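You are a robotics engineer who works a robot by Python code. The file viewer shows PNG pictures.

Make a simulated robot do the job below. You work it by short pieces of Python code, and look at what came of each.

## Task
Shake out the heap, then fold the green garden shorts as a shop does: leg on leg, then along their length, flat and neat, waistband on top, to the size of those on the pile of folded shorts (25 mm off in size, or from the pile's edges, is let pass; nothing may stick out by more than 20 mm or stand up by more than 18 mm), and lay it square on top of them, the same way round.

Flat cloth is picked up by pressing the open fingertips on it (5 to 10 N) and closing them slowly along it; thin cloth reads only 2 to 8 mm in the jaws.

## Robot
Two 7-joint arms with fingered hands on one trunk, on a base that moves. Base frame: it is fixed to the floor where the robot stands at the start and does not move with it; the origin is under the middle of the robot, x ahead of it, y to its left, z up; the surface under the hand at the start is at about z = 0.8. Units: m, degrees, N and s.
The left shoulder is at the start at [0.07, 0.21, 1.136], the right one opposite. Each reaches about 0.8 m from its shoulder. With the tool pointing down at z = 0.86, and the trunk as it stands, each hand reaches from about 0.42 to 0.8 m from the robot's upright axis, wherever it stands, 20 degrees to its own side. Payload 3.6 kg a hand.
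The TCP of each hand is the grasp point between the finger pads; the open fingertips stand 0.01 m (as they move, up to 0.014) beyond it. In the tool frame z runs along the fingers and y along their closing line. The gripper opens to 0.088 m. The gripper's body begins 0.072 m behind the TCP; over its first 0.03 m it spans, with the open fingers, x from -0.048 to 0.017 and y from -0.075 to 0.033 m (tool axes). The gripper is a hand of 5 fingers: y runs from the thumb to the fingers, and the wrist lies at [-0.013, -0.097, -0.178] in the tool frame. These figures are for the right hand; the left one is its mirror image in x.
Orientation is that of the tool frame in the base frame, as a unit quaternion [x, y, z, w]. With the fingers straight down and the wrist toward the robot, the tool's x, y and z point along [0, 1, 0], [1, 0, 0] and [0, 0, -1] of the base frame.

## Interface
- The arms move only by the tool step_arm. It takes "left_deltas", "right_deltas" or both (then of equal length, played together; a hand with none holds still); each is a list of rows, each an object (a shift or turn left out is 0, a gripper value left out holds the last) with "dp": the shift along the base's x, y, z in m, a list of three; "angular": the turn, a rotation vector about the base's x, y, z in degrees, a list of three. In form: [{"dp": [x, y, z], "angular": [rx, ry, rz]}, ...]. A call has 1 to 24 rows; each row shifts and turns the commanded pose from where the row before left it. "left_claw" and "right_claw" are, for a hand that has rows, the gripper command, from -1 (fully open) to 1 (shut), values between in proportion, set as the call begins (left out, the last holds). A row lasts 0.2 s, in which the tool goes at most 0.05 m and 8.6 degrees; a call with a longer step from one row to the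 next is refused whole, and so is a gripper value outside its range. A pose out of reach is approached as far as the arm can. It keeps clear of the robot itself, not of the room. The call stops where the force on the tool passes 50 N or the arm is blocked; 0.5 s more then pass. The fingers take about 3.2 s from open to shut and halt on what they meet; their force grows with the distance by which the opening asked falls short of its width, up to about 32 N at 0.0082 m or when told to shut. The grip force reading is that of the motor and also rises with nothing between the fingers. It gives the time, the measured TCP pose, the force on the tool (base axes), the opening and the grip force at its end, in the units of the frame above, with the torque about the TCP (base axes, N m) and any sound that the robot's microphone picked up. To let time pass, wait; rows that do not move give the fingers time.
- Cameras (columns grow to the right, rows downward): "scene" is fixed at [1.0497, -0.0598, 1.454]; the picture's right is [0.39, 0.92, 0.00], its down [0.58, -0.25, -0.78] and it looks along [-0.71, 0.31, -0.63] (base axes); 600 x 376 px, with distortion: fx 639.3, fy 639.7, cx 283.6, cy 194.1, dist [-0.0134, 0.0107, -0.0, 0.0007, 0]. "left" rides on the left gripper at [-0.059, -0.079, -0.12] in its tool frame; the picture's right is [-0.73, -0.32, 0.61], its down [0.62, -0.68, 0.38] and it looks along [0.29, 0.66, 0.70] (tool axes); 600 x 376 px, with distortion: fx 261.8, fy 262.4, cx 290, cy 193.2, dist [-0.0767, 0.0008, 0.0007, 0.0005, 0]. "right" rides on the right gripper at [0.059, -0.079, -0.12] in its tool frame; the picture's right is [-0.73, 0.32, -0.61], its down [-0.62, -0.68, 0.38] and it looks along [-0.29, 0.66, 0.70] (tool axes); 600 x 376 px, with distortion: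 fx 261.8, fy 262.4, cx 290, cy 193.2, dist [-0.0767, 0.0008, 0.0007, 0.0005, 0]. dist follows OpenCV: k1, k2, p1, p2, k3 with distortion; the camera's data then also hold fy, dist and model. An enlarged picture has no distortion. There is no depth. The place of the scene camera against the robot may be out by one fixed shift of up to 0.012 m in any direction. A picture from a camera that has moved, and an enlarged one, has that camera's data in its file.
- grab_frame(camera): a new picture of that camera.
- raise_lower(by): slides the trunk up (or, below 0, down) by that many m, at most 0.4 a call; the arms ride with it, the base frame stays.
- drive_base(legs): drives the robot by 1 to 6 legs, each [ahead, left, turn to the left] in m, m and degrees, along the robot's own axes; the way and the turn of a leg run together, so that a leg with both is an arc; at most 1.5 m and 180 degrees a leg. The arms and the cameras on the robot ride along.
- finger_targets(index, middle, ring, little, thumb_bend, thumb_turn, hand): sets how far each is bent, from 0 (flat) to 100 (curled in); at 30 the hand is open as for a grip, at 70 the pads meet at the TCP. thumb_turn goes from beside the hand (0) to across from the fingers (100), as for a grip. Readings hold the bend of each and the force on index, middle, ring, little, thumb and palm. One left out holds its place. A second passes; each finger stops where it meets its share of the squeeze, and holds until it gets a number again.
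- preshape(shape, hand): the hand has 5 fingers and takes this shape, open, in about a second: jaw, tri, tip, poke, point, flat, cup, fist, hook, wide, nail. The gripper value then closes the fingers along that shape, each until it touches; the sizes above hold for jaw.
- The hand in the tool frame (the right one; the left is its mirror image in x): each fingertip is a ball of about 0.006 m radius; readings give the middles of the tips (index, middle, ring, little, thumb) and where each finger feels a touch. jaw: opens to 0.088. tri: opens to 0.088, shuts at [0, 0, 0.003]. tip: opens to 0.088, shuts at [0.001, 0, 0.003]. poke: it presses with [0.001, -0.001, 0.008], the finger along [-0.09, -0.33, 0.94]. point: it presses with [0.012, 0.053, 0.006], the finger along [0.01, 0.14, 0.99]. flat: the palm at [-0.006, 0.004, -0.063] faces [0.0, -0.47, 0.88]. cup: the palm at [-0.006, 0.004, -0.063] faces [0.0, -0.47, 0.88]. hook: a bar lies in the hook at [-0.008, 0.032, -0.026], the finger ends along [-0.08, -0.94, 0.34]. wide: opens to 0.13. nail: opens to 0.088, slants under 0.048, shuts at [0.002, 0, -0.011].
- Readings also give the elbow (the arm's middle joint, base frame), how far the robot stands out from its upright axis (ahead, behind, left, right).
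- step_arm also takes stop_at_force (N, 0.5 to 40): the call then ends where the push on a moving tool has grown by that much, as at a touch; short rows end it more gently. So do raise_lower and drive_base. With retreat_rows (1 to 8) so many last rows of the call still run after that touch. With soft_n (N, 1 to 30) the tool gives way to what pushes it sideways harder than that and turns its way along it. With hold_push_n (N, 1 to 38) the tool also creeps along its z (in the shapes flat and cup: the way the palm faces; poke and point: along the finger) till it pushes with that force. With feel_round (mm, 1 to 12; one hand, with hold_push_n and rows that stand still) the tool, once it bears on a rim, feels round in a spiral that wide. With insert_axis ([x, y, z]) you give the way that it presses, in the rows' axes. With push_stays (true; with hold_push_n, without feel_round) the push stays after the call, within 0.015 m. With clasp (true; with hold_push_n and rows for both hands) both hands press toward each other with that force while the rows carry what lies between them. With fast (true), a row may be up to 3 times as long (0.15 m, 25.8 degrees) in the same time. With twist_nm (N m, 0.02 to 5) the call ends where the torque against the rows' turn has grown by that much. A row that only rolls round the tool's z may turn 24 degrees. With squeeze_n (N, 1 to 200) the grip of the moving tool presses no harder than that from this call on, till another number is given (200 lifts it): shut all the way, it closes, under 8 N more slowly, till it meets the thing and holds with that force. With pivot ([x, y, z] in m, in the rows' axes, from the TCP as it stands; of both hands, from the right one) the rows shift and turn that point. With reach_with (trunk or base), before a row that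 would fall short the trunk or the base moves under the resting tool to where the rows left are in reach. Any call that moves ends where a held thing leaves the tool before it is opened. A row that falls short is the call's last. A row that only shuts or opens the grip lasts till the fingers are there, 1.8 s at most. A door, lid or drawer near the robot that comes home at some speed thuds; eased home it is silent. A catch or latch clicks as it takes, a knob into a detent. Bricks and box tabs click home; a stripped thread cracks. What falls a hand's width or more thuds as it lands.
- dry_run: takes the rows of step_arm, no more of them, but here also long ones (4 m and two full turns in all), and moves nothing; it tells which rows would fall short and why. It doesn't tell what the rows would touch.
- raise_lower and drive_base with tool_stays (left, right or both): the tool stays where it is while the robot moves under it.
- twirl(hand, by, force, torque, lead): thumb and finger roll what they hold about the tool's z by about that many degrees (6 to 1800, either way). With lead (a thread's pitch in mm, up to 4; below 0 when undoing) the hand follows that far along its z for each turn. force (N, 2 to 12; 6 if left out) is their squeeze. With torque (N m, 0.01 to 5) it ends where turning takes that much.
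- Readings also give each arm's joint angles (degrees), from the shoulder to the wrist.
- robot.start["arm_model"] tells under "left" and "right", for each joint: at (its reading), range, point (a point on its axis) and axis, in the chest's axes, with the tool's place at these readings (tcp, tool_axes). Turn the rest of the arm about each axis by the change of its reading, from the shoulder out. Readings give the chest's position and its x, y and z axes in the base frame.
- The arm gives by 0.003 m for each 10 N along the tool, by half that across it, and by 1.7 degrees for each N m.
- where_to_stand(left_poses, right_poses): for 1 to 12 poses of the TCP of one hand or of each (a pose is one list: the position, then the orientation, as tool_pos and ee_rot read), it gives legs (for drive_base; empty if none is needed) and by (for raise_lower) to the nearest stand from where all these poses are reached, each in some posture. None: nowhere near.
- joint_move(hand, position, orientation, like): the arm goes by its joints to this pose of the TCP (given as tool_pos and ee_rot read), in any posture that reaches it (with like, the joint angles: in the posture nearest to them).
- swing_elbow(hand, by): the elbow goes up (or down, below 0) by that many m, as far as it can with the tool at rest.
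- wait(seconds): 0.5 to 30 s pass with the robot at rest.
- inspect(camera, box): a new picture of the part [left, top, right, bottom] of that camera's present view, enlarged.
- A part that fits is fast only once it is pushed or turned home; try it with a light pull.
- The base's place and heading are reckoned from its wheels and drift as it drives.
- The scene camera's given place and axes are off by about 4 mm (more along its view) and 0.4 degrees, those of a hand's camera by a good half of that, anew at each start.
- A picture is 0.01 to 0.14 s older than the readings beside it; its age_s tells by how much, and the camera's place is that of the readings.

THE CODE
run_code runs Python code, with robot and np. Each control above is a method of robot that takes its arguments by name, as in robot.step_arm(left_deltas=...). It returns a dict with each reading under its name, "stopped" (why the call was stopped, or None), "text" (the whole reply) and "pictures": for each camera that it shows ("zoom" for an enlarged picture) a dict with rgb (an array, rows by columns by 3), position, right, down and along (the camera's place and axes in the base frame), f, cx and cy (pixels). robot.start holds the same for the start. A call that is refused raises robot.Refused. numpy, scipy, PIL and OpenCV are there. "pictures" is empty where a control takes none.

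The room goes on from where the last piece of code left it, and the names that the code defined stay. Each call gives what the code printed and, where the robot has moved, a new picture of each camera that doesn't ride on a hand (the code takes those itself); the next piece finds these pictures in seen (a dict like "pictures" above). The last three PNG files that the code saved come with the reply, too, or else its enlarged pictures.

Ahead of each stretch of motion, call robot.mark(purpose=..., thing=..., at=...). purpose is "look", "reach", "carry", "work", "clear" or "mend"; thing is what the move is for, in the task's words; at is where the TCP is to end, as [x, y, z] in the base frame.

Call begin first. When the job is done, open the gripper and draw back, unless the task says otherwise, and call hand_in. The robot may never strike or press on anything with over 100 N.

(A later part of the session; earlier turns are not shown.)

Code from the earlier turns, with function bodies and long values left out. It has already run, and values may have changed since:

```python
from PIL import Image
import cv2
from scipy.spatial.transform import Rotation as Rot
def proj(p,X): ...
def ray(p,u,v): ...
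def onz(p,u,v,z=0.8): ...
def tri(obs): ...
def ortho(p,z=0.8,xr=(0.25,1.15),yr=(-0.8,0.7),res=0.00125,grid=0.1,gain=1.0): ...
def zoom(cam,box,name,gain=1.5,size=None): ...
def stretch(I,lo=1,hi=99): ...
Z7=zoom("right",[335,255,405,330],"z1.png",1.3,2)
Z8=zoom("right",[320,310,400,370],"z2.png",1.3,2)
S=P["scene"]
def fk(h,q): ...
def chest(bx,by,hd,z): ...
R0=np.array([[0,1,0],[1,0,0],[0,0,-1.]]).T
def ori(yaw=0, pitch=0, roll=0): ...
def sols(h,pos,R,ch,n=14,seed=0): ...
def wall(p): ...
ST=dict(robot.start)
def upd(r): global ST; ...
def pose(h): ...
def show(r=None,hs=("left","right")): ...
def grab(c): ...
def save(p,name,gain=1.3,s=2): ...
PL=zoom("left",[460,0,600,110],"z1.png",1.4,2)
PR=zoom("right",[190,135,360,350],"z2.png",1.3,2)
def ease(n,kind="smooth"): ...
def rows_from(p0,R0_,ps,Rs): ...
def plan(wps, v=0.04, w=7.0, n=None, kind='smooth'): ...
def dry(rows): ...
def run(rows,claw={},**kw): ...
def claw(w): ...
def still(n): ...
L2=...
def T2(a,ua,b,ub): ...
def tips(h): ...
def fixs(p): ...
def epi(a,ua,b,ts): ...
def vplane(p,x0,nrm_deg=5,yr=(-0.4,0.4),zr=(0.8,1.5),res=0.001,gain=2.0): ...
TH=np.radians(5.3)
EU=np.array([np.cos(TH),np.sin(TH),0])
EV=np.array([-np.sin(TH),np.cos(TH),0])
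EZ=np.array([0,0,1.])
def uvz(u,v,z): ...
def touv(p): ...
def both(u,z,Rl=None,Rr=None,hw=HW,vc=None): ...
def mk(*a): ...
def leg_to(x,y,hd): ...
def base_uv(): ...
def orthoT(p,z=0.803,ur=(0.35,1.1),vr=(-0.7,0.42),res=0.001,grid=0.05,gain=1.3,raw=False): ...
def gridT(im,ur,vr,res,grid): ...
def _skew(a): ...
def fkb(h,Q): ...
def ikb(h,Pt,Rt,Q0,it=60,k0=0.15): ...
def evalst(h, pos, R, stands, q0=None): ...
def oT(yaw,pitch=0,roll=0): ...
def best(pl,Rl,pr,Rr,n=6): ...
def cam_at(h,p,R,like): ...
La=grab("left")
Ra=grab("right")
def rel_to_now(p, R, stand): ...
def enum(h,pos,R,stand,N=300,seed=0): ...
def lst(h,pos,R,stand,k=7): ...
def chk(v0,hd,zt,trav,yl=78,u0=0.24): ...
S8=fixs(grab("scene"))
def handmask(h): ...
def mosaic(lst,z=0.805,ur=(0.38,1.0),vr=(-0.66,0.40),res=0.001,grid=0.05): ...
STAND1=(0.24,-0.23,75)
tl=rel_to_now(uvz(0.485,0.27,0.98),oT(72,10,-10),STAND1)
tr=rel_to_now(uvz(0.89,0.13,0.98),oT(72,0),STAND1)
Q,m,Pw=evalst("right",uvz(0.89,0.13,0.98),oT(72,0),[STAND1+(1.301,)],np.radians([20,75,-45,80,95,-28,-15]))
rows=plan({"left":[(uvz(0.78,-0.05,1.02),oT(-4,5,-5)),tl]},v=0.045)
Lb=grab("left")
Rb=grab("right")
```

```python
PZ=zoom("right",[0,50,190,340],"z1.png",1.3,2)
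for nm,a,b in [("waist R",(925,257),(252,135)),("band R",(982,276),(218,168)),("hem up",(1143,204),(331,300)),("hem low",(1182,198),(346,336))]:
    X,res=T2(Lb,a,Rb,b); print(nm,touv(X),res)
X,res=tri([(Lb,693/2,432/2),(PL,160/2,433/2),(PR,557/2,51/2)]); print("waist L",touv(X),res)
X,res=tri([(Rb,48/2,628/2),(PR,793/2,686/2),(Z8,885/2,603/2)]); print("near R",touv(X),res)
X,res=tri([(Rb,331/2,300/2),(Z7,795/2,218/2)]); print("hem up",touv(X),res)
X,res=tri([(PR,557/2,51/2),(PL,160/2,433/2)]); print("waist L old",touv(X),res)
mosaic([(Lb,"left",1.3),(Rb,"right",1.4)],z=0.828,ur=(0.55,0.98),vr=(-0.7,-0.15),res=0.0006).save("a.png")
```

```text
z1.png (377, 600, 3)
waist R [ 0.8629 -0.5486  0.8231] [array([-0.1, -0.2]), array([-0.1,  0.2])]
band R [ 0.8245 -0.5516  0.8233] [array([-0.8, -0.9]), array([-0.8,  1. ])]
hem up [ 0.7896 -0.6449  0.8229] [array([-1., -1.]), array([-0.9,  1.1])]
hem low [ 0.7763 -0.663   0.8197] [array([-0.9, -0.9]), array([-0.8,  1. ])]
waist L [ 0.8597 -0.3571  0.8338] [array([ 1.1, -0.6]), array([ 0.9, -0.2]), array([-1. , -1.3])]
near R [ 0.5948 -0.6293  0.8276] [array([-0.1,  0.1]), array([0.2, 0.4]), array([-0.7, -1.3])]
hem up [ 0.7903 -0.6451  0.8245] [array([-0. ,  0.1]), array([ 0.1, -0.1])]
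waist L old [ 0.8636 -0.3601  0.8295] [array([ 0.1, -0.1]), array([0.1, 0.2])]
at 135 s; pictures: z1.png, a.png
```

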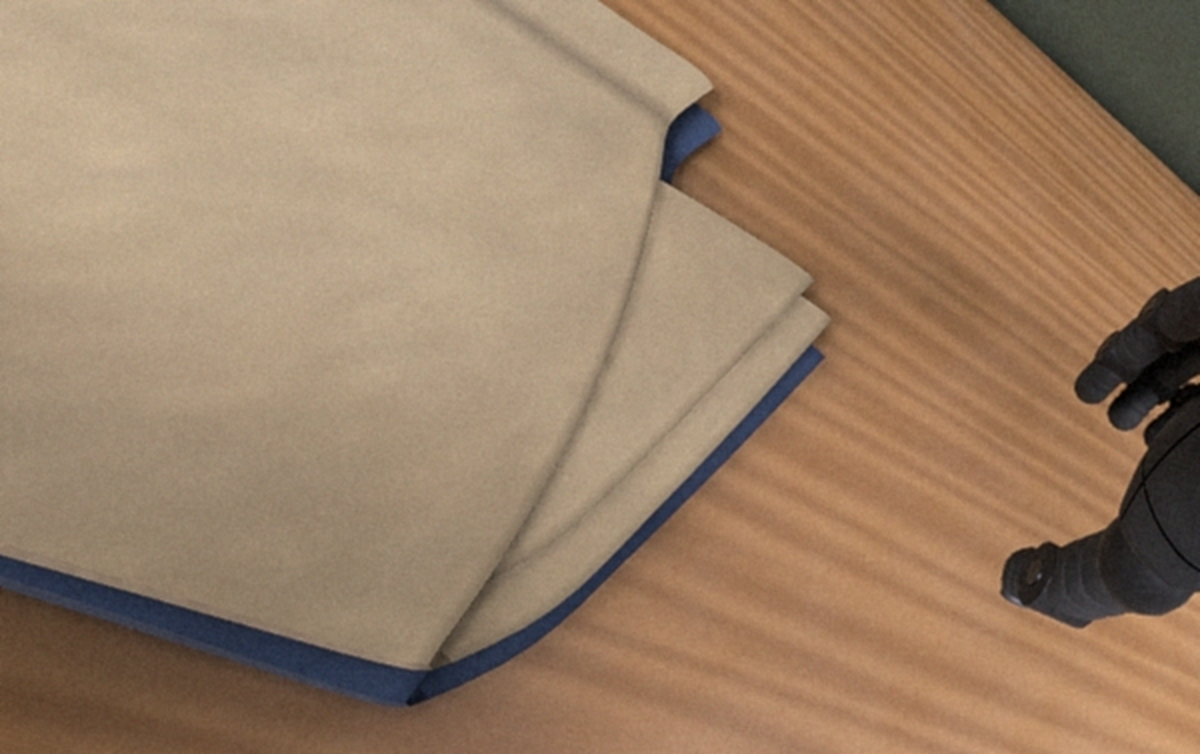

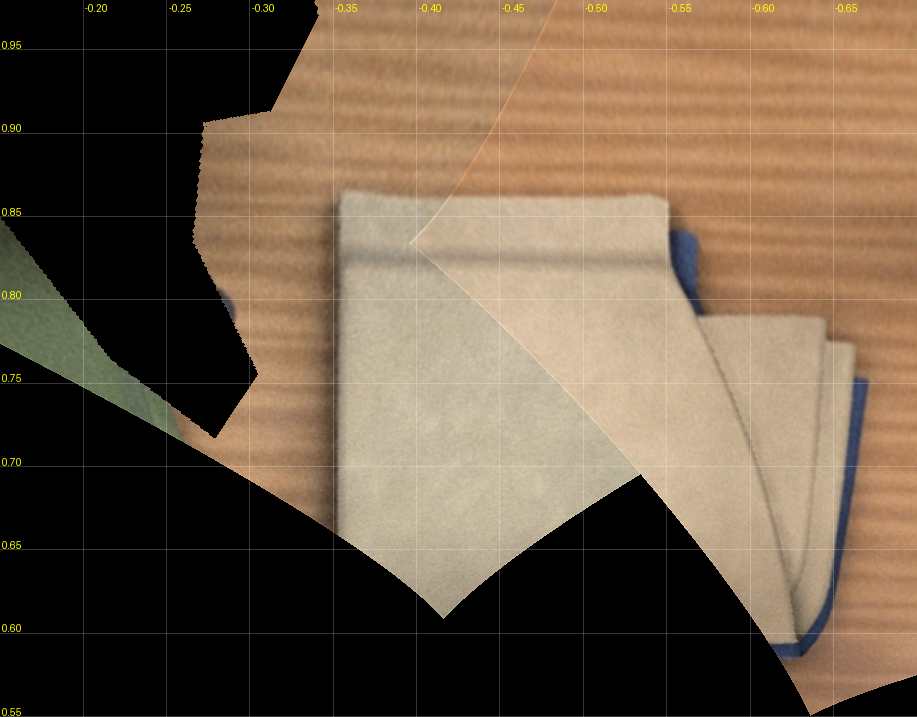

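```python
for z in (0.18,0.22,0.26):
    print(z,[ (onz(fixs(S),u/2,v/2,z)-[-0.1585,-0.1784,0]).round(3) for u,v in [(190,548),(0,605),(180,472),(280,580),(165,480)]])
```

```text
0.18 [array([-0.123,  0.116,  0.18 ]), array([-0.117, -0.132,  0.18 ]), array([-0.283,  0.131,  0.18 ]), array([-0.016,  0.216,  0.18 ]), array([-0.274,  0.108,  0.18 ])]
0.22 [array([-0.081,  0.116,  0.22 ]), array([-0.076, -0.125,  0.22 ]), array([-0.236,  0.13 ,  0.22 ]), array([0.022, 0.213, 0.22 ]), array([-0.228,  0.108,  0.22 ])]
0.26 [array([-0.04 ,  0.116,  0.26 ]), array([-0.034, -0.117,  0.26 ]), array([-0.19,  0.13,  0.26]), array([0.06, 0.21, 0.26]), array([-0.181,  0.108,  0.26 ])]
at 135 s; pictures: none, as the robot has not moved
```

```python
t_=uvz(STAND1[0],STAND1[1],0)
r=upd(robot.drive_base(legs=[leg_to(t_[0],t_[1],STAND1[2]+5.3)])); show(); print(base_uv(),touv(pose("left")[0]),touv(pose("right")[0]))
Lc=grab("left"); Rc_=grab("right"); Sc=fixs(grab("scene"))
save(Lc,"a.png",1.4); save(Rc_,"b.png",1.4)
mosaic([(Lc,"left",1.5),(Rc_,"right",1.5)],ur=(0.38,1.05),vr=(-0.3,0.42),res=0.0008).save("c.png")
```

```text
t 138.6 stopped None base [0.2859, -0.1606, 80.5] chest z 1.3013
  left [0.4821 0.3562 0.9791] ypr [ 77.5  10.  -10. ] F [0.2, -0.9, 0.6] w 0.0514 g 0.1 ff [0.0, 0.0, 0.1, 0.0, 0.1, 0.1]
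     q [54.0, 7.6, -77.4, 88.8, 10.8, -73.0, 79.9] elbow [0.121, 0.192, 1.125] wall 0.295
  right [0.9005 0.2544 0.9793] ypr [77.1 -0.2  0.1] F [0.1, 0.1, 0.1] w 0.0494 g 0.1 ff [0.0, 0.0, 0.0, 0.1, 0.0, 0.1]
     q [33.5, 77.3, -47.4, 79.3, 79.9, -38.2, 3.0] elbow [0.807, -0.115, 1.238] wall 0.666
(array([ 0.2698, -0.1863]), 80.5) [0.5129 0.3101 0.9791] [0.9201 0.1701 0.9793]
at 139 s; pictures: scene, a.png, b.png, c.png
```

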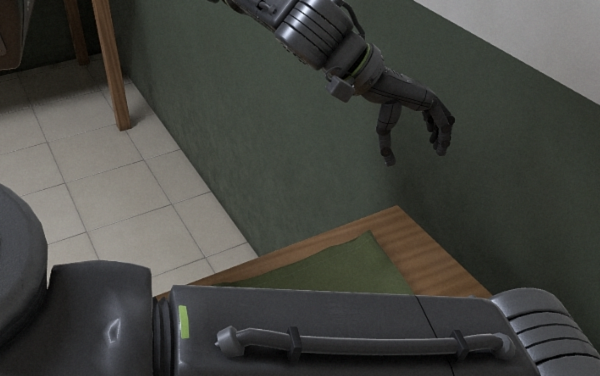

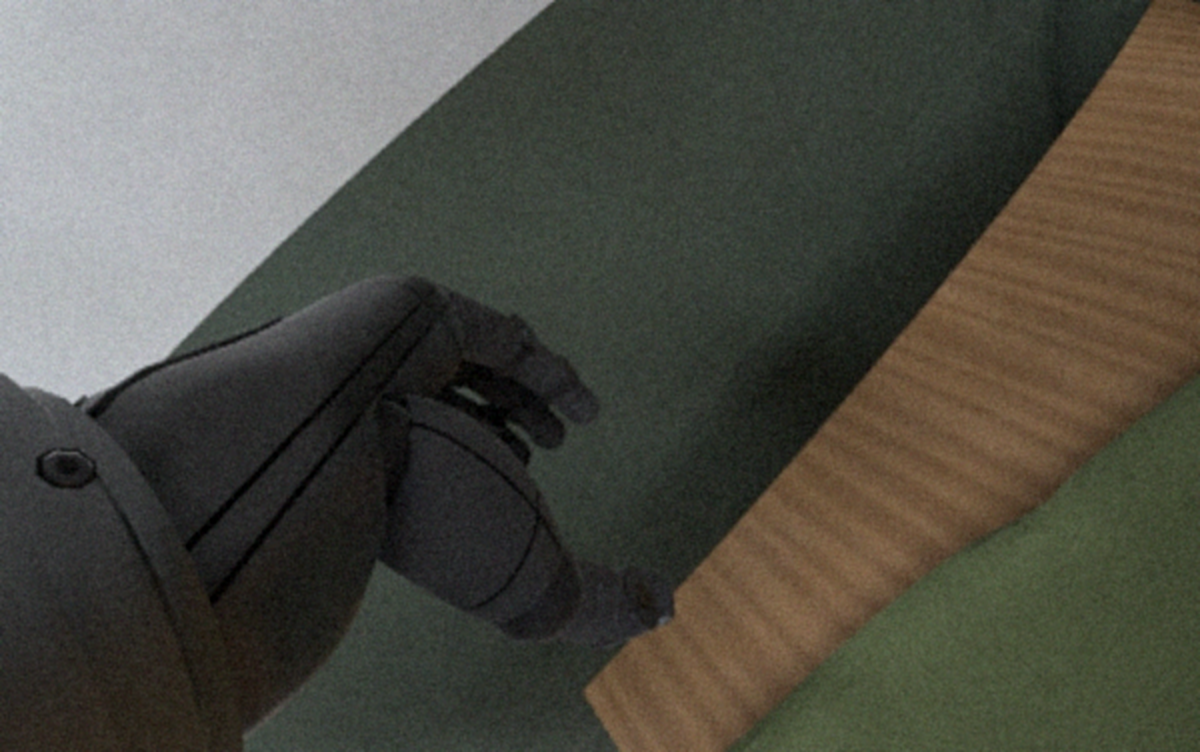

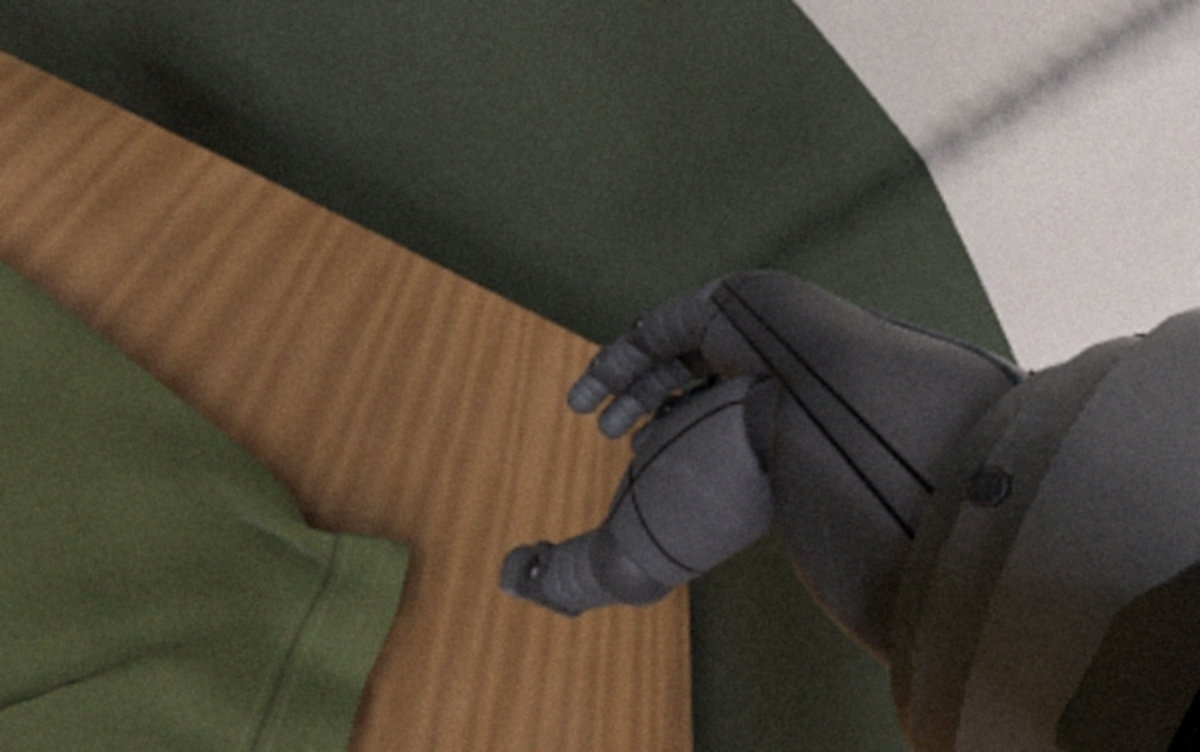

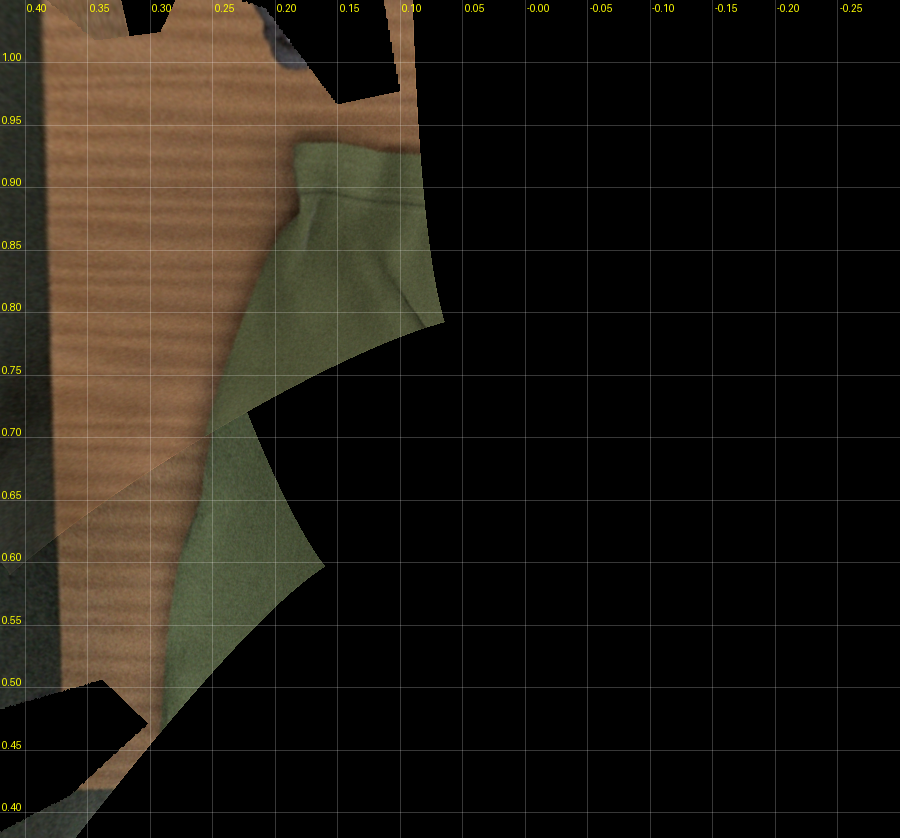

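```python
ORG=np.zeros(3)
def uvz(u,v,z): return ORG+u*EU+v*EV+z*EZ
def touv(p): p=np.asarray(p)-ORG; return np.array([np.dot(p,EU),np.dot(p,EV),p[2]])
def dv(u,v,z): return u*EU+v*EV+z*EZ
def oT(yaw,pitch=0,roll=0): return ori(yaw+np.degrees(TH),pitch,roll)
def orthoT(p,z=0.803,ur=(0.35,1.1),vr=(-0.7,0.42),res=0.001,grid=0.05,gain=1.3,raw=False):
    us=np.arange(ur[1],ur[0],-res); vs=np.arange(vr[1],vr[0],-res); V,U=np.meshgrid(vs,us)
    X=ORG+U[...,None]*EU+V[...,None]*EV+np.array([0,0,z])
    uv=np.nan_to_num(proj(p,X),nan=-10).astype(np.float32)
    im=cv2.remap(np.ascontiguousarray(p["rgb"]),uv[...,0],uv[...,1],cv2.INTER_CUBIC)
    im=np.clip(im.astype(float)*gain,0,255).astype(np.uint8)
    return im if raw else gridT(im,ur,vr,res,grid)
ZT=0.800
print("corner",touv(onz(Lc,585/2,690/2,ZT)))
print("left edge L",[touv(onz(Lc,u/2,v/2,ZT))[:2] for u,v in [(720,543),(880,355),(1040,160),(1148,0)]])
print("left edge R",[touv(onz(Rc_,u/2,v/2,ZT))[:2] for u,v in [(2,52),(300,196),(598,345)]])
print("far edge R",[touv(onz(Rc_,u/2,v/2,ZT))[:2] for u,v in [(689,600),(692,750)]])
print("ref: far edge at start",[touv(x)[:2] for x in [np.array([1.1524,0.3868,0.8]),np.array([1.2077,-0.1568,0.8]),np.array([1.1693,0.2479,0.8]),np.array([1.2154,-0.3434,0.8])]])
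print("ref left edge",touv([0.6457,0.423,0.8]),touv([0.5816,0.4204,0.8]),"corner L2",touv(onz(L2,415/2,182/2,ZT)),touv(onz(L2,484/2,750/2,ZT)), "near",touv([0.4388,0.0159,0.8]),touv([0.4502,-0.1245,0.8]))
```

```text
corner [0.4187 0.3701 0.8   ]
left edge L [array([0.537 , 0.3736]), array([0.6976, 0.3802]), array([0.9036, 0.3848]), array([1.162, 0.395])]
left edge R [array([0.6183, 0.3796]), array([0.8037, 0.3843]), array([1.0589, 0.3919])]
far edge R [array([1.1691, 0.1961]), array([1.1706, 0.0923])]
ref: far edge at start [array([1.1832, 0.2787]), array([ 1.1881, -0.2677]), array([1.1872, 0.1388]), array([ 1.1785, -0.4542])]
ref left edge [0.682  0.3615 0.8   ] [0.6179 0.3649 0.8   ] corner L2 [1.1926 0.3647 0.8   ] [0.5124 0.3672 0.8   ] near [ 0.4384 -0.0247  0.8   ] [ 0.4368 -0.1656  0.8   ]
at 139 s; pictures: none, as the robot has not moved
```

```python
def reframe(dth_deg,pt_now_uv,pt_true_uv):
    global TH,EU,EV,ORG
    X=uvz(pt_now_uv[0],pt_now_uv[1],0)
    TH=TH+np.radians(dth_deg); EU=np.array([np.cos(TH),np.sin(TH),0]); EV=np.array([-np.sin(TH),np.cos(TH),0])
    ORG=X-pt_true_uv[0]*EU-pt_true_uv[1]*EV
reframe(1.8,(0.4187,0.370),(0.437,0.365))
def base_uv(): b=ST["robot x, y, heading"]; return touv(np.array([b[0],b[1],0]))[:2].round(4),round(b[2]-np.degrees(TH),2)
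def wall(p): return 0.466-touv(np.array(p))[1]
def showT(hs=("left","right")):
    print("t",ST["t"],"stopped",ST["stopped"],"base",base_uv(),"chest z",ST["chest position"][2])
    for h in hs:
        p,R=pose(h); e=Rot.from_matrix(R@R0.T).as_euler("ZYX",degrees=True)*[1,-1,1]; e[0]-=np.degrees(TH)
        print(" ",h,touv(p),"ypr",e.round(1),"F",ST[h+"_contact_force"],"w",ST[h+"_width"],"g",ST[h+"_gripper_force"])
        print("     q",ST[h+"_joint angles"],"elbow",touv(np.array(ST[h+"_elbow"])).round(3))
def tipsT(h): return np.array([touv(x) for x in tips(h)])
showT()
Zw=zoom("right",[100,220,260,376],"z1.png",1.8,2)
orthoT(Zw,z=0.808,ur=(0.8,0.98),vr=(0.05,0.25),res=0.00025,grid=0.02,gain=1.8).save("a.png")
```

```text
t 138.6 stopped None base (array([ 0.2707, -0.1864]), np.float64(73.4)) chest z 1.3013
  left [0.5293 0.3022 0.9791] ypr [ 70.4  10.  -10. ] F [0.2, -0.9, 0.6] w 0.0514 g 0.1
     q [54.0, 7.6, -77.4, 88.8, 10.8, -73.0, 79.9] elbow [0.151 0.184 1.125]
  right [0.9319 0.1495 0.9793] ypr [70.  -0.2  0.1] F [0.1, 0.1, 0.1] w 0.0494 g 0.1
     q [33.5, 77.3, -47.4, 79.3, 79.9, -38.2, 3.0] elbow [ 0.793 -0.206  1.238]
z1.png (377, 600, 3)
at 139 s; pictures: z1.png, a.png
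```

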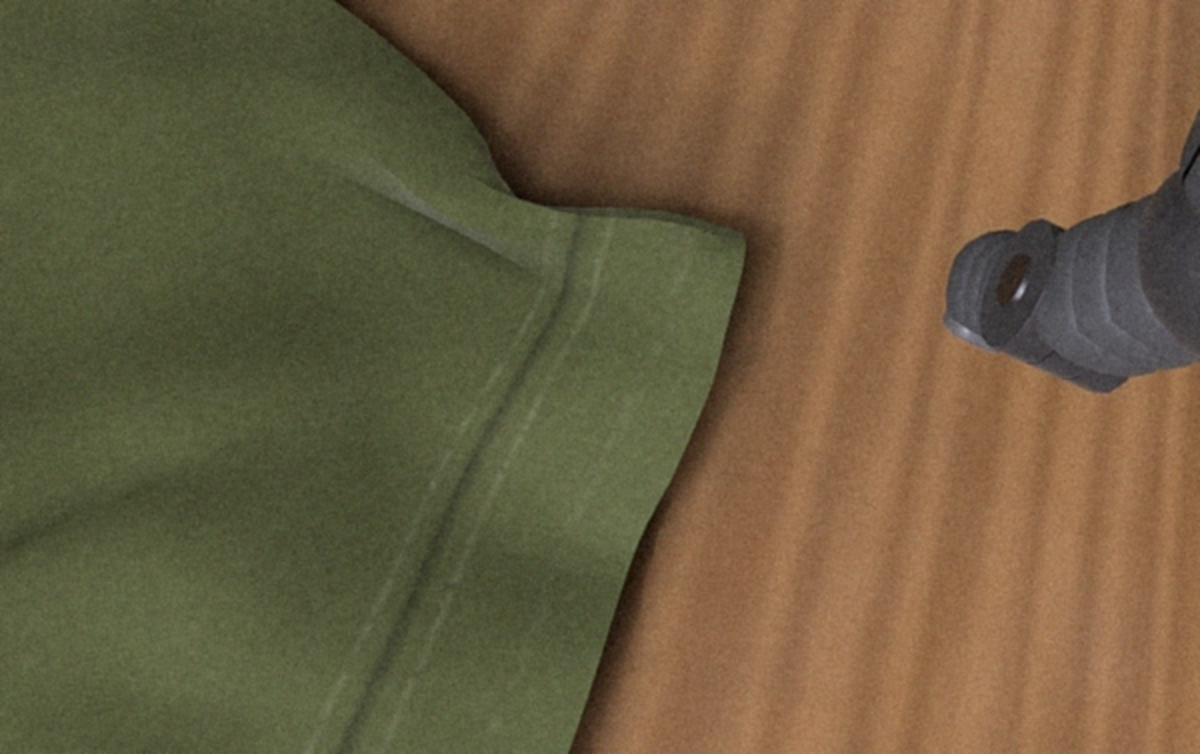

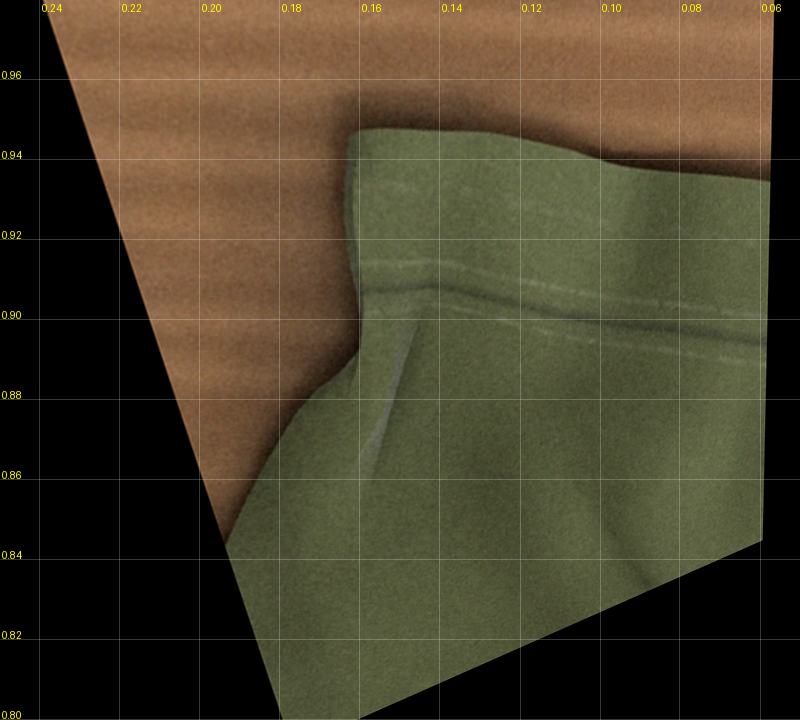

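```python
GL=np.array([0.493,0.279]); GR=np.array([0.921,0.150])
RLg=oT(80,-2,-7); RRg=oT(86,-2,0)
robot.mark(purpose="reach",thing="left side seam of the green garden shorts",at=list(map(float,uvz(*GR,0.812))))
rows=plan({"left":[(uvz(*GL,0.87),RLg),(uvz(*GL,0.84),RLg)],"right":[(uvz(*GR,0.87),RRg),(uvz(*GR,0.84),RRg)]},v=0.03)
if dry(rows):
    run(rows,{"left":claw(0.032),"right":claw(0.032)}); showT(); print(tipsT("left"),tipsT("right"))
    Zl=zoom("left",[230,150,430,330],"z1.png",2.0,2); Zr=zoom("right",[160,150,360,330],"z2.png",2.0,2)
    a=orthoT(Zl,z=0.808,ur=(0.44,0.56),vr=(0.22,0.34),res=0.0002,grid=0.01,gain=2); b=orthoT(Zr,z=0.812,ur=(0.86,0.98),vr=(0.09,0.21),res=0.0002,grid=0.01,gain=2)
    I=Image.new("RGB",(1200,600)); I.paste(a,(0,0)); I.paste(b,(600,0)); I.save("a.png")
```

```text
dry: 7 rows: every row is in reach
  >> ["left joints allow a turn about the tool's z of: [60.0, -20.0]", "right joints allow a turn about the tool's z of: [0.0, -20.0]"]
t 141.2 stopped None base (array([ 0.2707, -0.1864]), np.float64(73.4)) chest z 1.3014
  left [0.4927 0.2791 0.8406] ypr [79.8 -2.  -7. ] F [-0.4, -0.9, 0.2] w 0.0307 g 0.1
     q [43.6, 4.1, -79.1, 72.5, 9.5, -68.4, 85.4] elbow [0.159 0.144 1.082]
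  right [0.9206 0.1493 0.8411] ypr [86.  -1.8 -0.1] F [0.4, 0.3, 0.4] w 0.033 g 0.1
     q [29.2, 57.0, -43.0, 50.6, 99.4, -36.8, -46.2] elbow [ 0.76  -0.151  1.152]
[[0.5025 0.3    0.8381]
 [0.4873 0.302  0.8356]
 [0.474  0.3046 0.8371]
 [0.4605 0.3088 0.8447]
 [0.4888 0.2569 0.8392]] [[0.9171 0.1718 0.8373]
 [0.9317 0.17   0.8377]
 [0.9454 0.1711 0.8394]
 [0.9586 0.171  0.8509]
 [0.9187 0.1266 0.8397]]
z1.png (377, 600, 3)
z2.png (377, 600, 3)
at 141 s; pictures: scene, z1.png, z2.png, a.png
```

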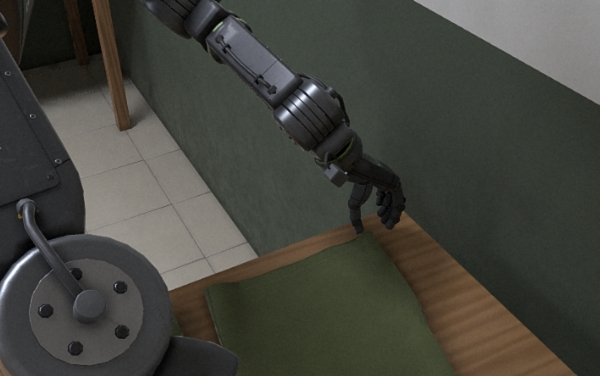

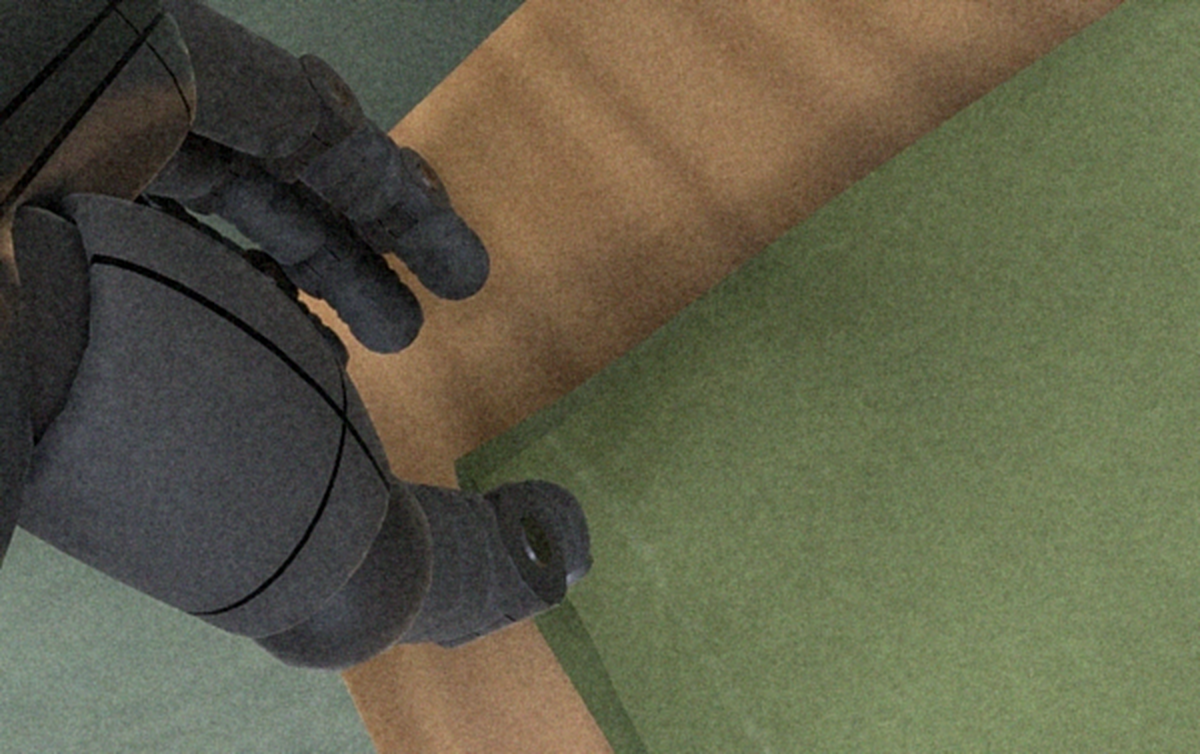

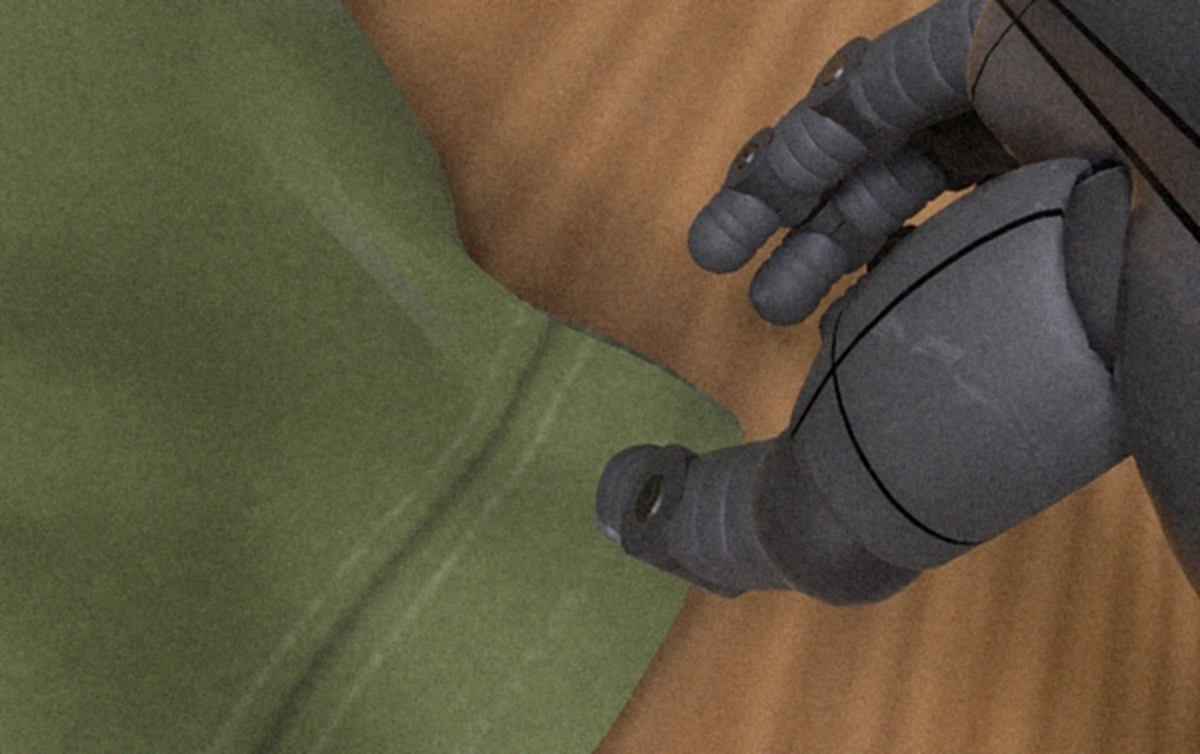

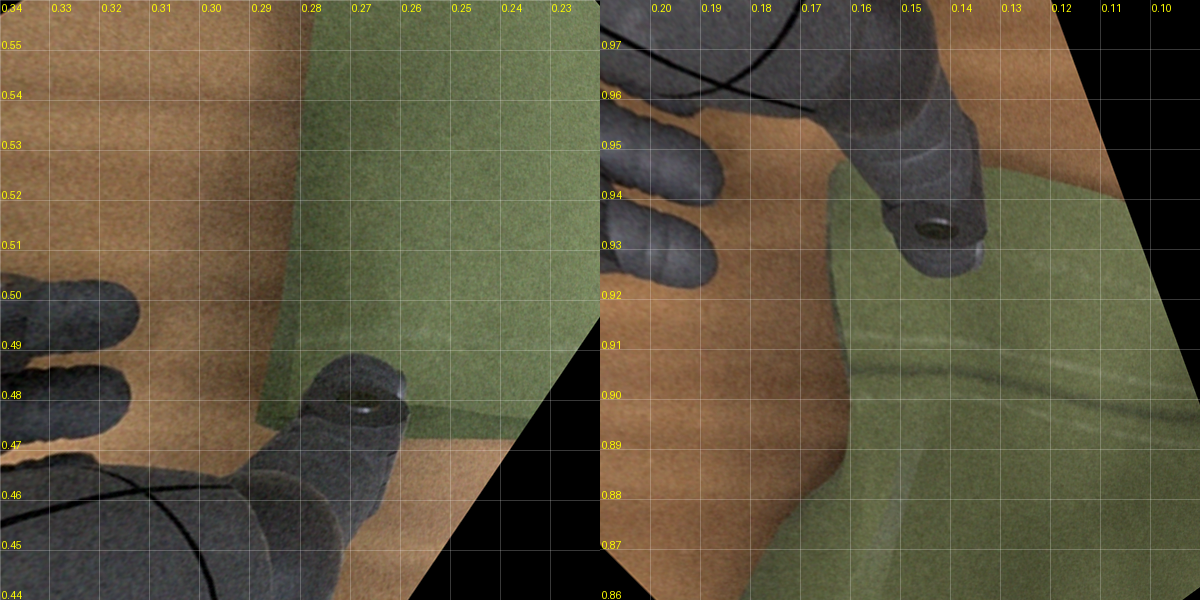

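```python
GL=np.array([0.505,0.274]); GR=np.array([0.920,0.151])
rows=plan({"left":[(uvz(*GL,0.828),RLg),(uvz(*GL,0.8165),RLg)],"right":[(uvz(*GR,0.83),RRg),(uvz(*GR,0.8165),RRg)]},v=0.01)
run(rows,{"left":claw(0.034),"right":claw(0.034)}); showT()
run({"left":still(5),"right":still(5)},hold_push_n=6); showT(); print(tipsT("left"),tipsT("right")); print(ST["left_finger forces"],ST["right_finger forces"])
a=robot.inspect(camera="left",box=[230,150,430,330])["pictures"]["zoom"]; b=robot.inspect(camera="right",box=[160,150,360,330])["pictures"]["zoom"]
Image.fromarray(np.clip(np.hstack([a["rgb"],b["rgb"]])*2.0,0,255).astype(np.uint8)).save("a.png")
```

```text
>> ["left joints allow a turn about the tool's z of: [60.0, -30.0]", "right joints allow a turn about the tool's z of: [0.0, -10.0]"]
t 142.7 stopped None base (array([ 0.2707, -0.1864]), np.float64(73.4)) chest z 1.3014
  left [0.5053 0.2741 0.816 ] ypr [80.3 -2.  -6.9] F [0.0, -0.4, 0.2] w 0.033 g 0.1
     q [42.1, -0.1, -79.7, 64.5, 7.4, -64.4, 86.6] elbow [0.178 0.131 1.078]
  right [0.9198 0.1511 0.8161] ypr [86.1 -2.3  0.2] F [0.3, 0.1, 0.3] w 0.0346 g 0.0
     q [30.9, 51.6, -41.5, 41.7, 100.6, -37.9, -53.3] elbow [ 0.747 -0.13   1.136]
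  >> ["left joints allow a turn about the tool's z of: [60.0, -30.0]", "right joints allow a turn about the tool's z of: [0.0, -10.0]"]
t 144.0 stopped None base (array([ 0.2707, -0.1864]), np.float64(73.4)) chest z 1.3016
  left [0.5058 0.2737 0.8114] ypr [80.2 -1.8 -6.9] F [-2.1, 1.0, 6.0] w 0.0334 g 0.0
     q [41.9, -1.0, -79.8, 62.6, 6.8, -63.4, 86.7] elbow [0.183 0.128 1.077]
  right [0.9197 0.1512 0.8106] ypr [86.1 -2.3  0.2] F [0.0, 0.2, 5.3] w 0.035 g 0.0
     q [31.8, 49.8, -40.9, 38.3, 101.1, -38.4, -56.0] elbow [ 0.743 -0.122  1.133]
[[0.5149 0.2949 0.8082]
 [0.5011 0.2978 0.8067]
 [0.487  0.2999 0.8082]
 [0.4734 0.305  0.8167]
 [0.5022 0.2493 0.8098]] [[0.9162 0.174  0.8069]
 [0.9308 0.1736 0.8061]
 [0.9445 0.173  0.8086]
 [0.9575 0.1733 0.8191]
 [0.9179 0.1285 0.8094]]
[0.0, 5.1, 0.0, 0.1, 0.0, 0.1] [0.4, 0.0, 0.1, 0.1, 0.1, 0.0]
at 144 s; pictures: scene, a.png
```

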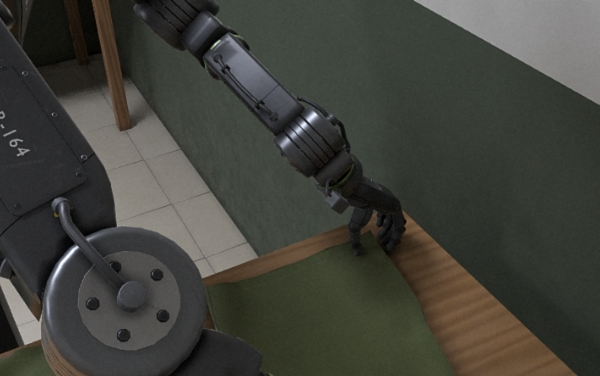

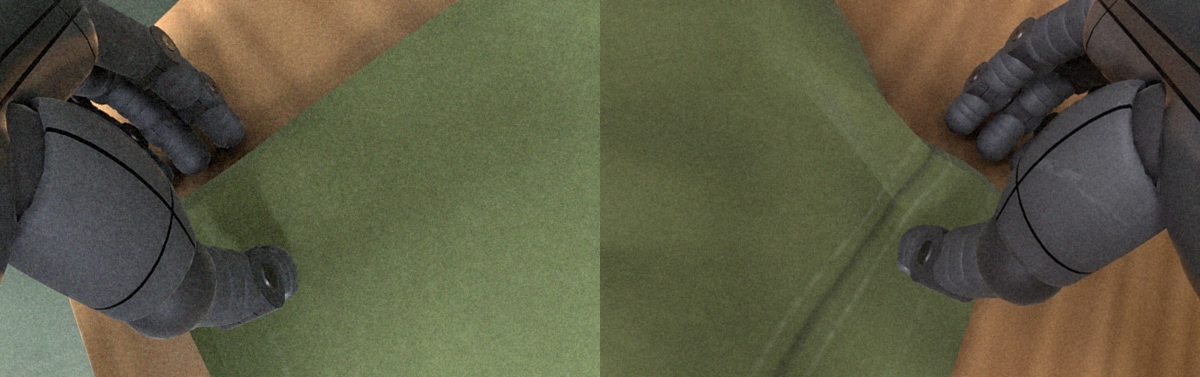

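```python
pL,RL_=pose("left")
rl=rows_from(pL,RL_,[pL+[0,0,-0.0005]],[oT(80,1.2,-6)])
run({"left":rl+still(2),"right":still(3)},hold_push_n=6); showT(); print(ST["left_finger forces"],ST["right_finger forces"])
run({"left":still(8),"right":still(8)},{"left":1,"right":1},hold_push_n=6,squeeze_n=14); showT(); print(ST["left_fingertips"],ST["right_fingertips"])
zoom("left",[230,150,430,330],"z1.png",2.0,2); zoom("right",[160,150,360,330],"z2.png",2.0,2); zoom("scene",[320,190,430,280],"z3.png",3.0,2);
```

```text
>> ["left joints allow a turn about the tool's z of: [60.0, -30.0]", "right joints allow a turn about the tool's z of: [0.0, -10.0]"]
t 145.6 stopped None base (array([ 0.2707, -0.1864]), np.float64(73.4)) chest z 1.3015
  left [0.5056 0.2731 0.8117] ypr [79.8  0.9 -6.1] F [-0.1, -0.5, 5.0] w 0.0341 g 0.0
     q [41.4, -0.9, -80.9, 63.4, 3.4, -64.0, 88.4] elbow [0.182 0.127 1.075]
  right [0.9196 0.1513 0.8111] ypr [86.  -2.2  0.1] F [-0.5, 1.2, 5.9] w 0.0339 g 0.0
     q [31.5, 50.1, -40.9, 38.9, 101.0, -38.1, -55.5] elbow [ 0.743 -0.124  1.133]
[0.0, 0.1, 0.0, 0.1, 0.1, 0.1] [0.0, 0.0, 0.0, 0.0, 0.0, 0.0]
  >> ["left joints allow a turn about the tool's z of: [60.0, -30.0]", "right joints allow a turn about the tool's z of: [0.0, -10.0]"]
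t 148.9 stopped None base (array([ 0.2707, -0.1864]), np.float64(73.4)) chest z 1.3015
  left [0.5059 0.2726 0.8108] ypr [79.9  1.  -6.1] F [0.1, -0.1, 6.3] w 0.0 g 13.8
     q [41.3, -1.0, -80.9, 63.1, 3.1, -63.8, 88.5] elbow [0.183 0.125 1.075]
  right [0.92   0.151  0.8109] ypr [86.  -1.9  0.1] F [0.1, -0.7, 6.2] w 0.0 g 13.9
     q [31.6, 49.9, -40.7, 38.7, 101.1, -38.1, -55.9] elbow [ 0.743 -0.124  1.132]
[[-0.0088, -0.0002, 0.0028], [0.0078, 0.0003, 0.0035], [0.0242, -0.0016, 0.001], [0.0357, 0.0004, -0.0101], [-0.0007, -0.0071, 0.0016]] [[0.0065, -0.0002, 0.0027], [-0.0085, -0.0002, 0.0038], [-0.0231, -0.0003, 0.0], [-0.0355, 0.0002, -0.0094], [0.0, -0.0112, 0.0018]]
z1.png (377, 600, 3)
z2.png (377, 600, 3)
z3.png (377, 600, 3)
at 149 s; pictures: scene, z1.png, z2.png, z3.png
```

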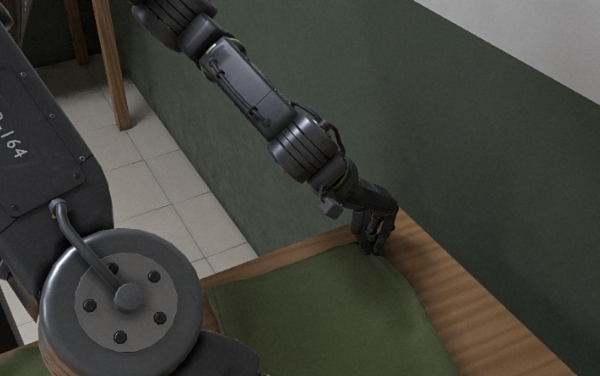

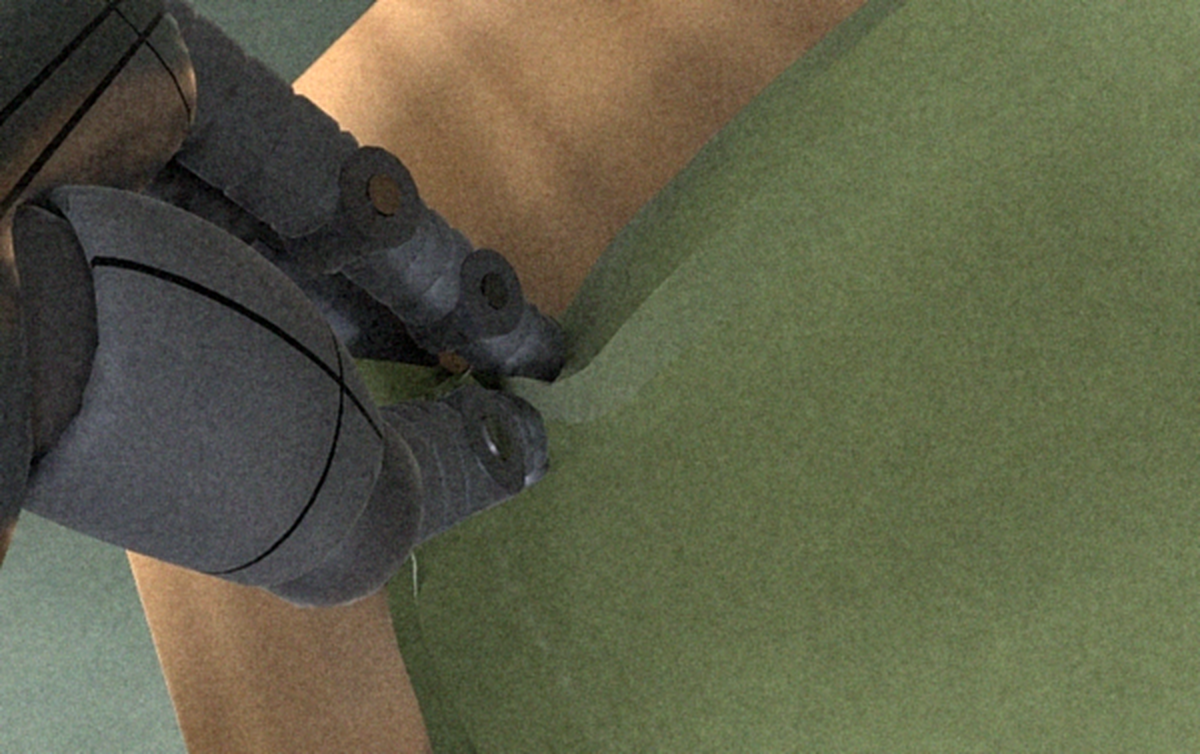

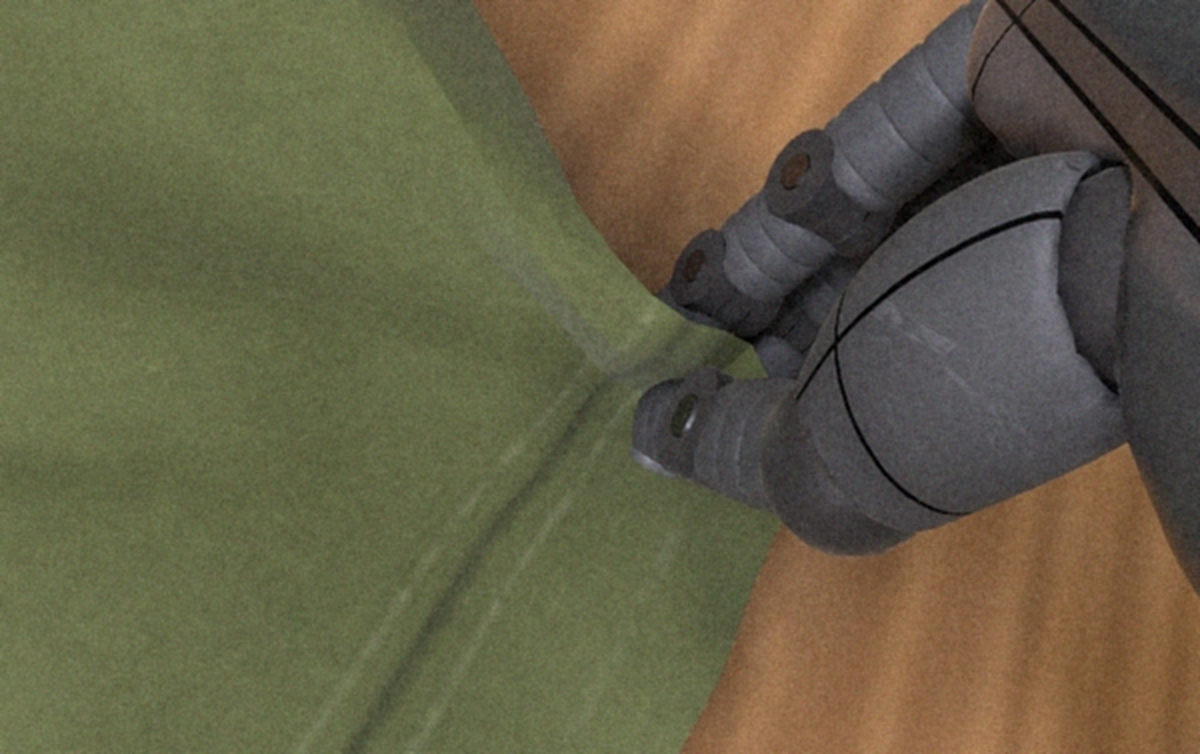

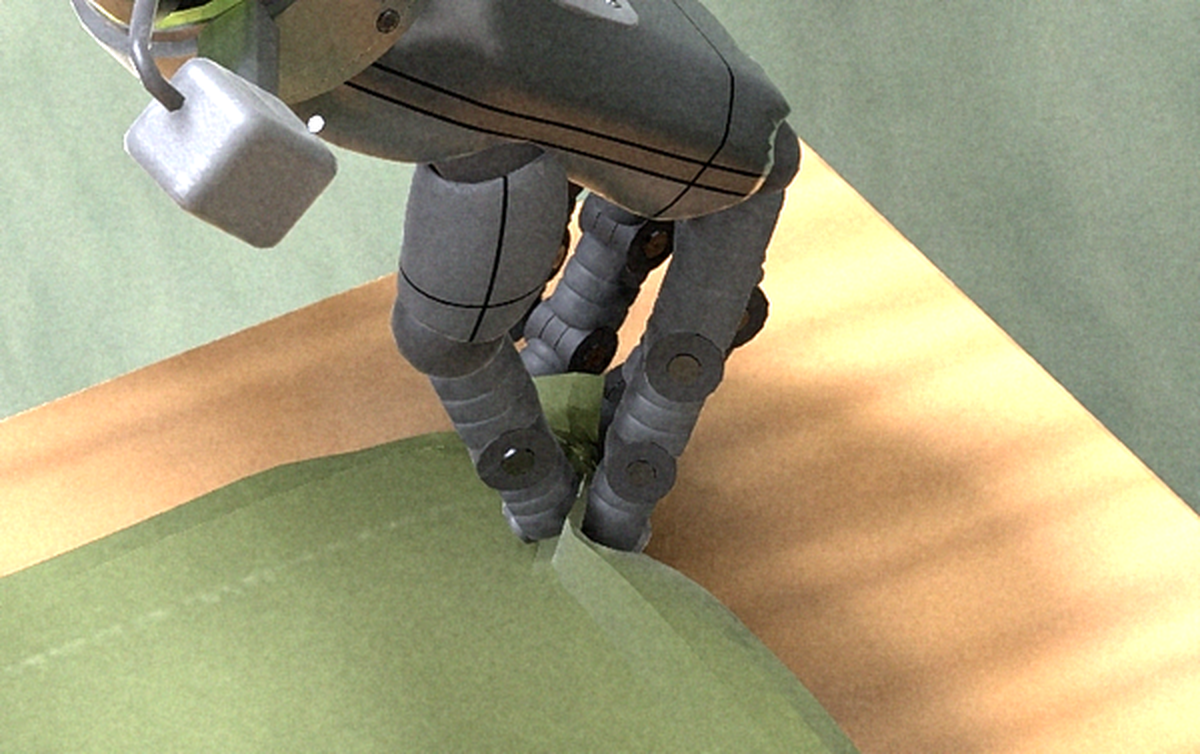

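```python
robot.mark(purpose="work",thing="fold the left leg onto the right",at=list(map(float,uvz(0.898,-0.2,0.825))))
rows=plan({"left":[(uvz(0.505,0.271,0.825),oT(80,3,-7)),(uvz(0.503,0.255,0.86),oT(78,9,-10))],"right":[(uvz(0.92,0.15,0.823),oT(86,0,0)),(uvz(0.919,0.141,0.85),oT(86,4,0))]},v=0.012,w=4)
if dry(rows):
    run(rows); showT(); print(ST["left_fingertips"],ST["right_fingertips"])
    a=grab("left"); b=grab("right")
    Image.fromarray(np.clip(np.hstack([a["rgb"],b["rgb"]])*1.7,0,255).astype(np.uint8)).save("a.png")
    zoom("scene",[280,170,440,310],"z3.png",2.4,2);
```

```text
dry: 6 rows: every row is in reach
  >> ["left joints allow a turn about the tool's z of: [160.0, -20.0]", "right joints allow a turn about the tool's z of: [0.0, -30.0]"]
t 150.7 stopped None base (array([ 0.2707, -0.1864]), np.float64(73.4)) chest z 1.3014
  left [0.5031 0.2554 0.8577] ypr [78.1  9.  -9.8] F [0.6, -0.9, 0.1] w 0.0 g 6.4
     q [39.5, 5.8, -81.8, 81.3, -6.2, -70.4, 92.8] elbow [0.146 0.13  1.066]
  right [0.9187 0.141  0.8475] ypr [85.9  3.9  0. ] F [-0.6, 0.8, -0.3] w 0.0 g 13.8
     q [20.8, 59.5, -35.9, 56.3, 105.4, -32.4, -51.3] elbow [ 0.762 -0.178  1.151]
[[-0.0048, 0.0021, 0.0036], [0.0093, 0.0007, 0.0043], [0.0242, -0.0016, 0.001], [0.0357, 0.0004, -0.0101], [0.0011, -0.0082, 0.0021]] [[0.0065, -0.0002, 0.0027], [-0.0085, -0.0002, 0.0038], [-0.0231, -0.0003, 0.0], [-0.0355, 0.0002, -0.0094], [0.0, -0.0112, 0.0018]]
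z3.png (377, 600, 3)
at 151 s; pictures: scene, a.png, z3.png
```

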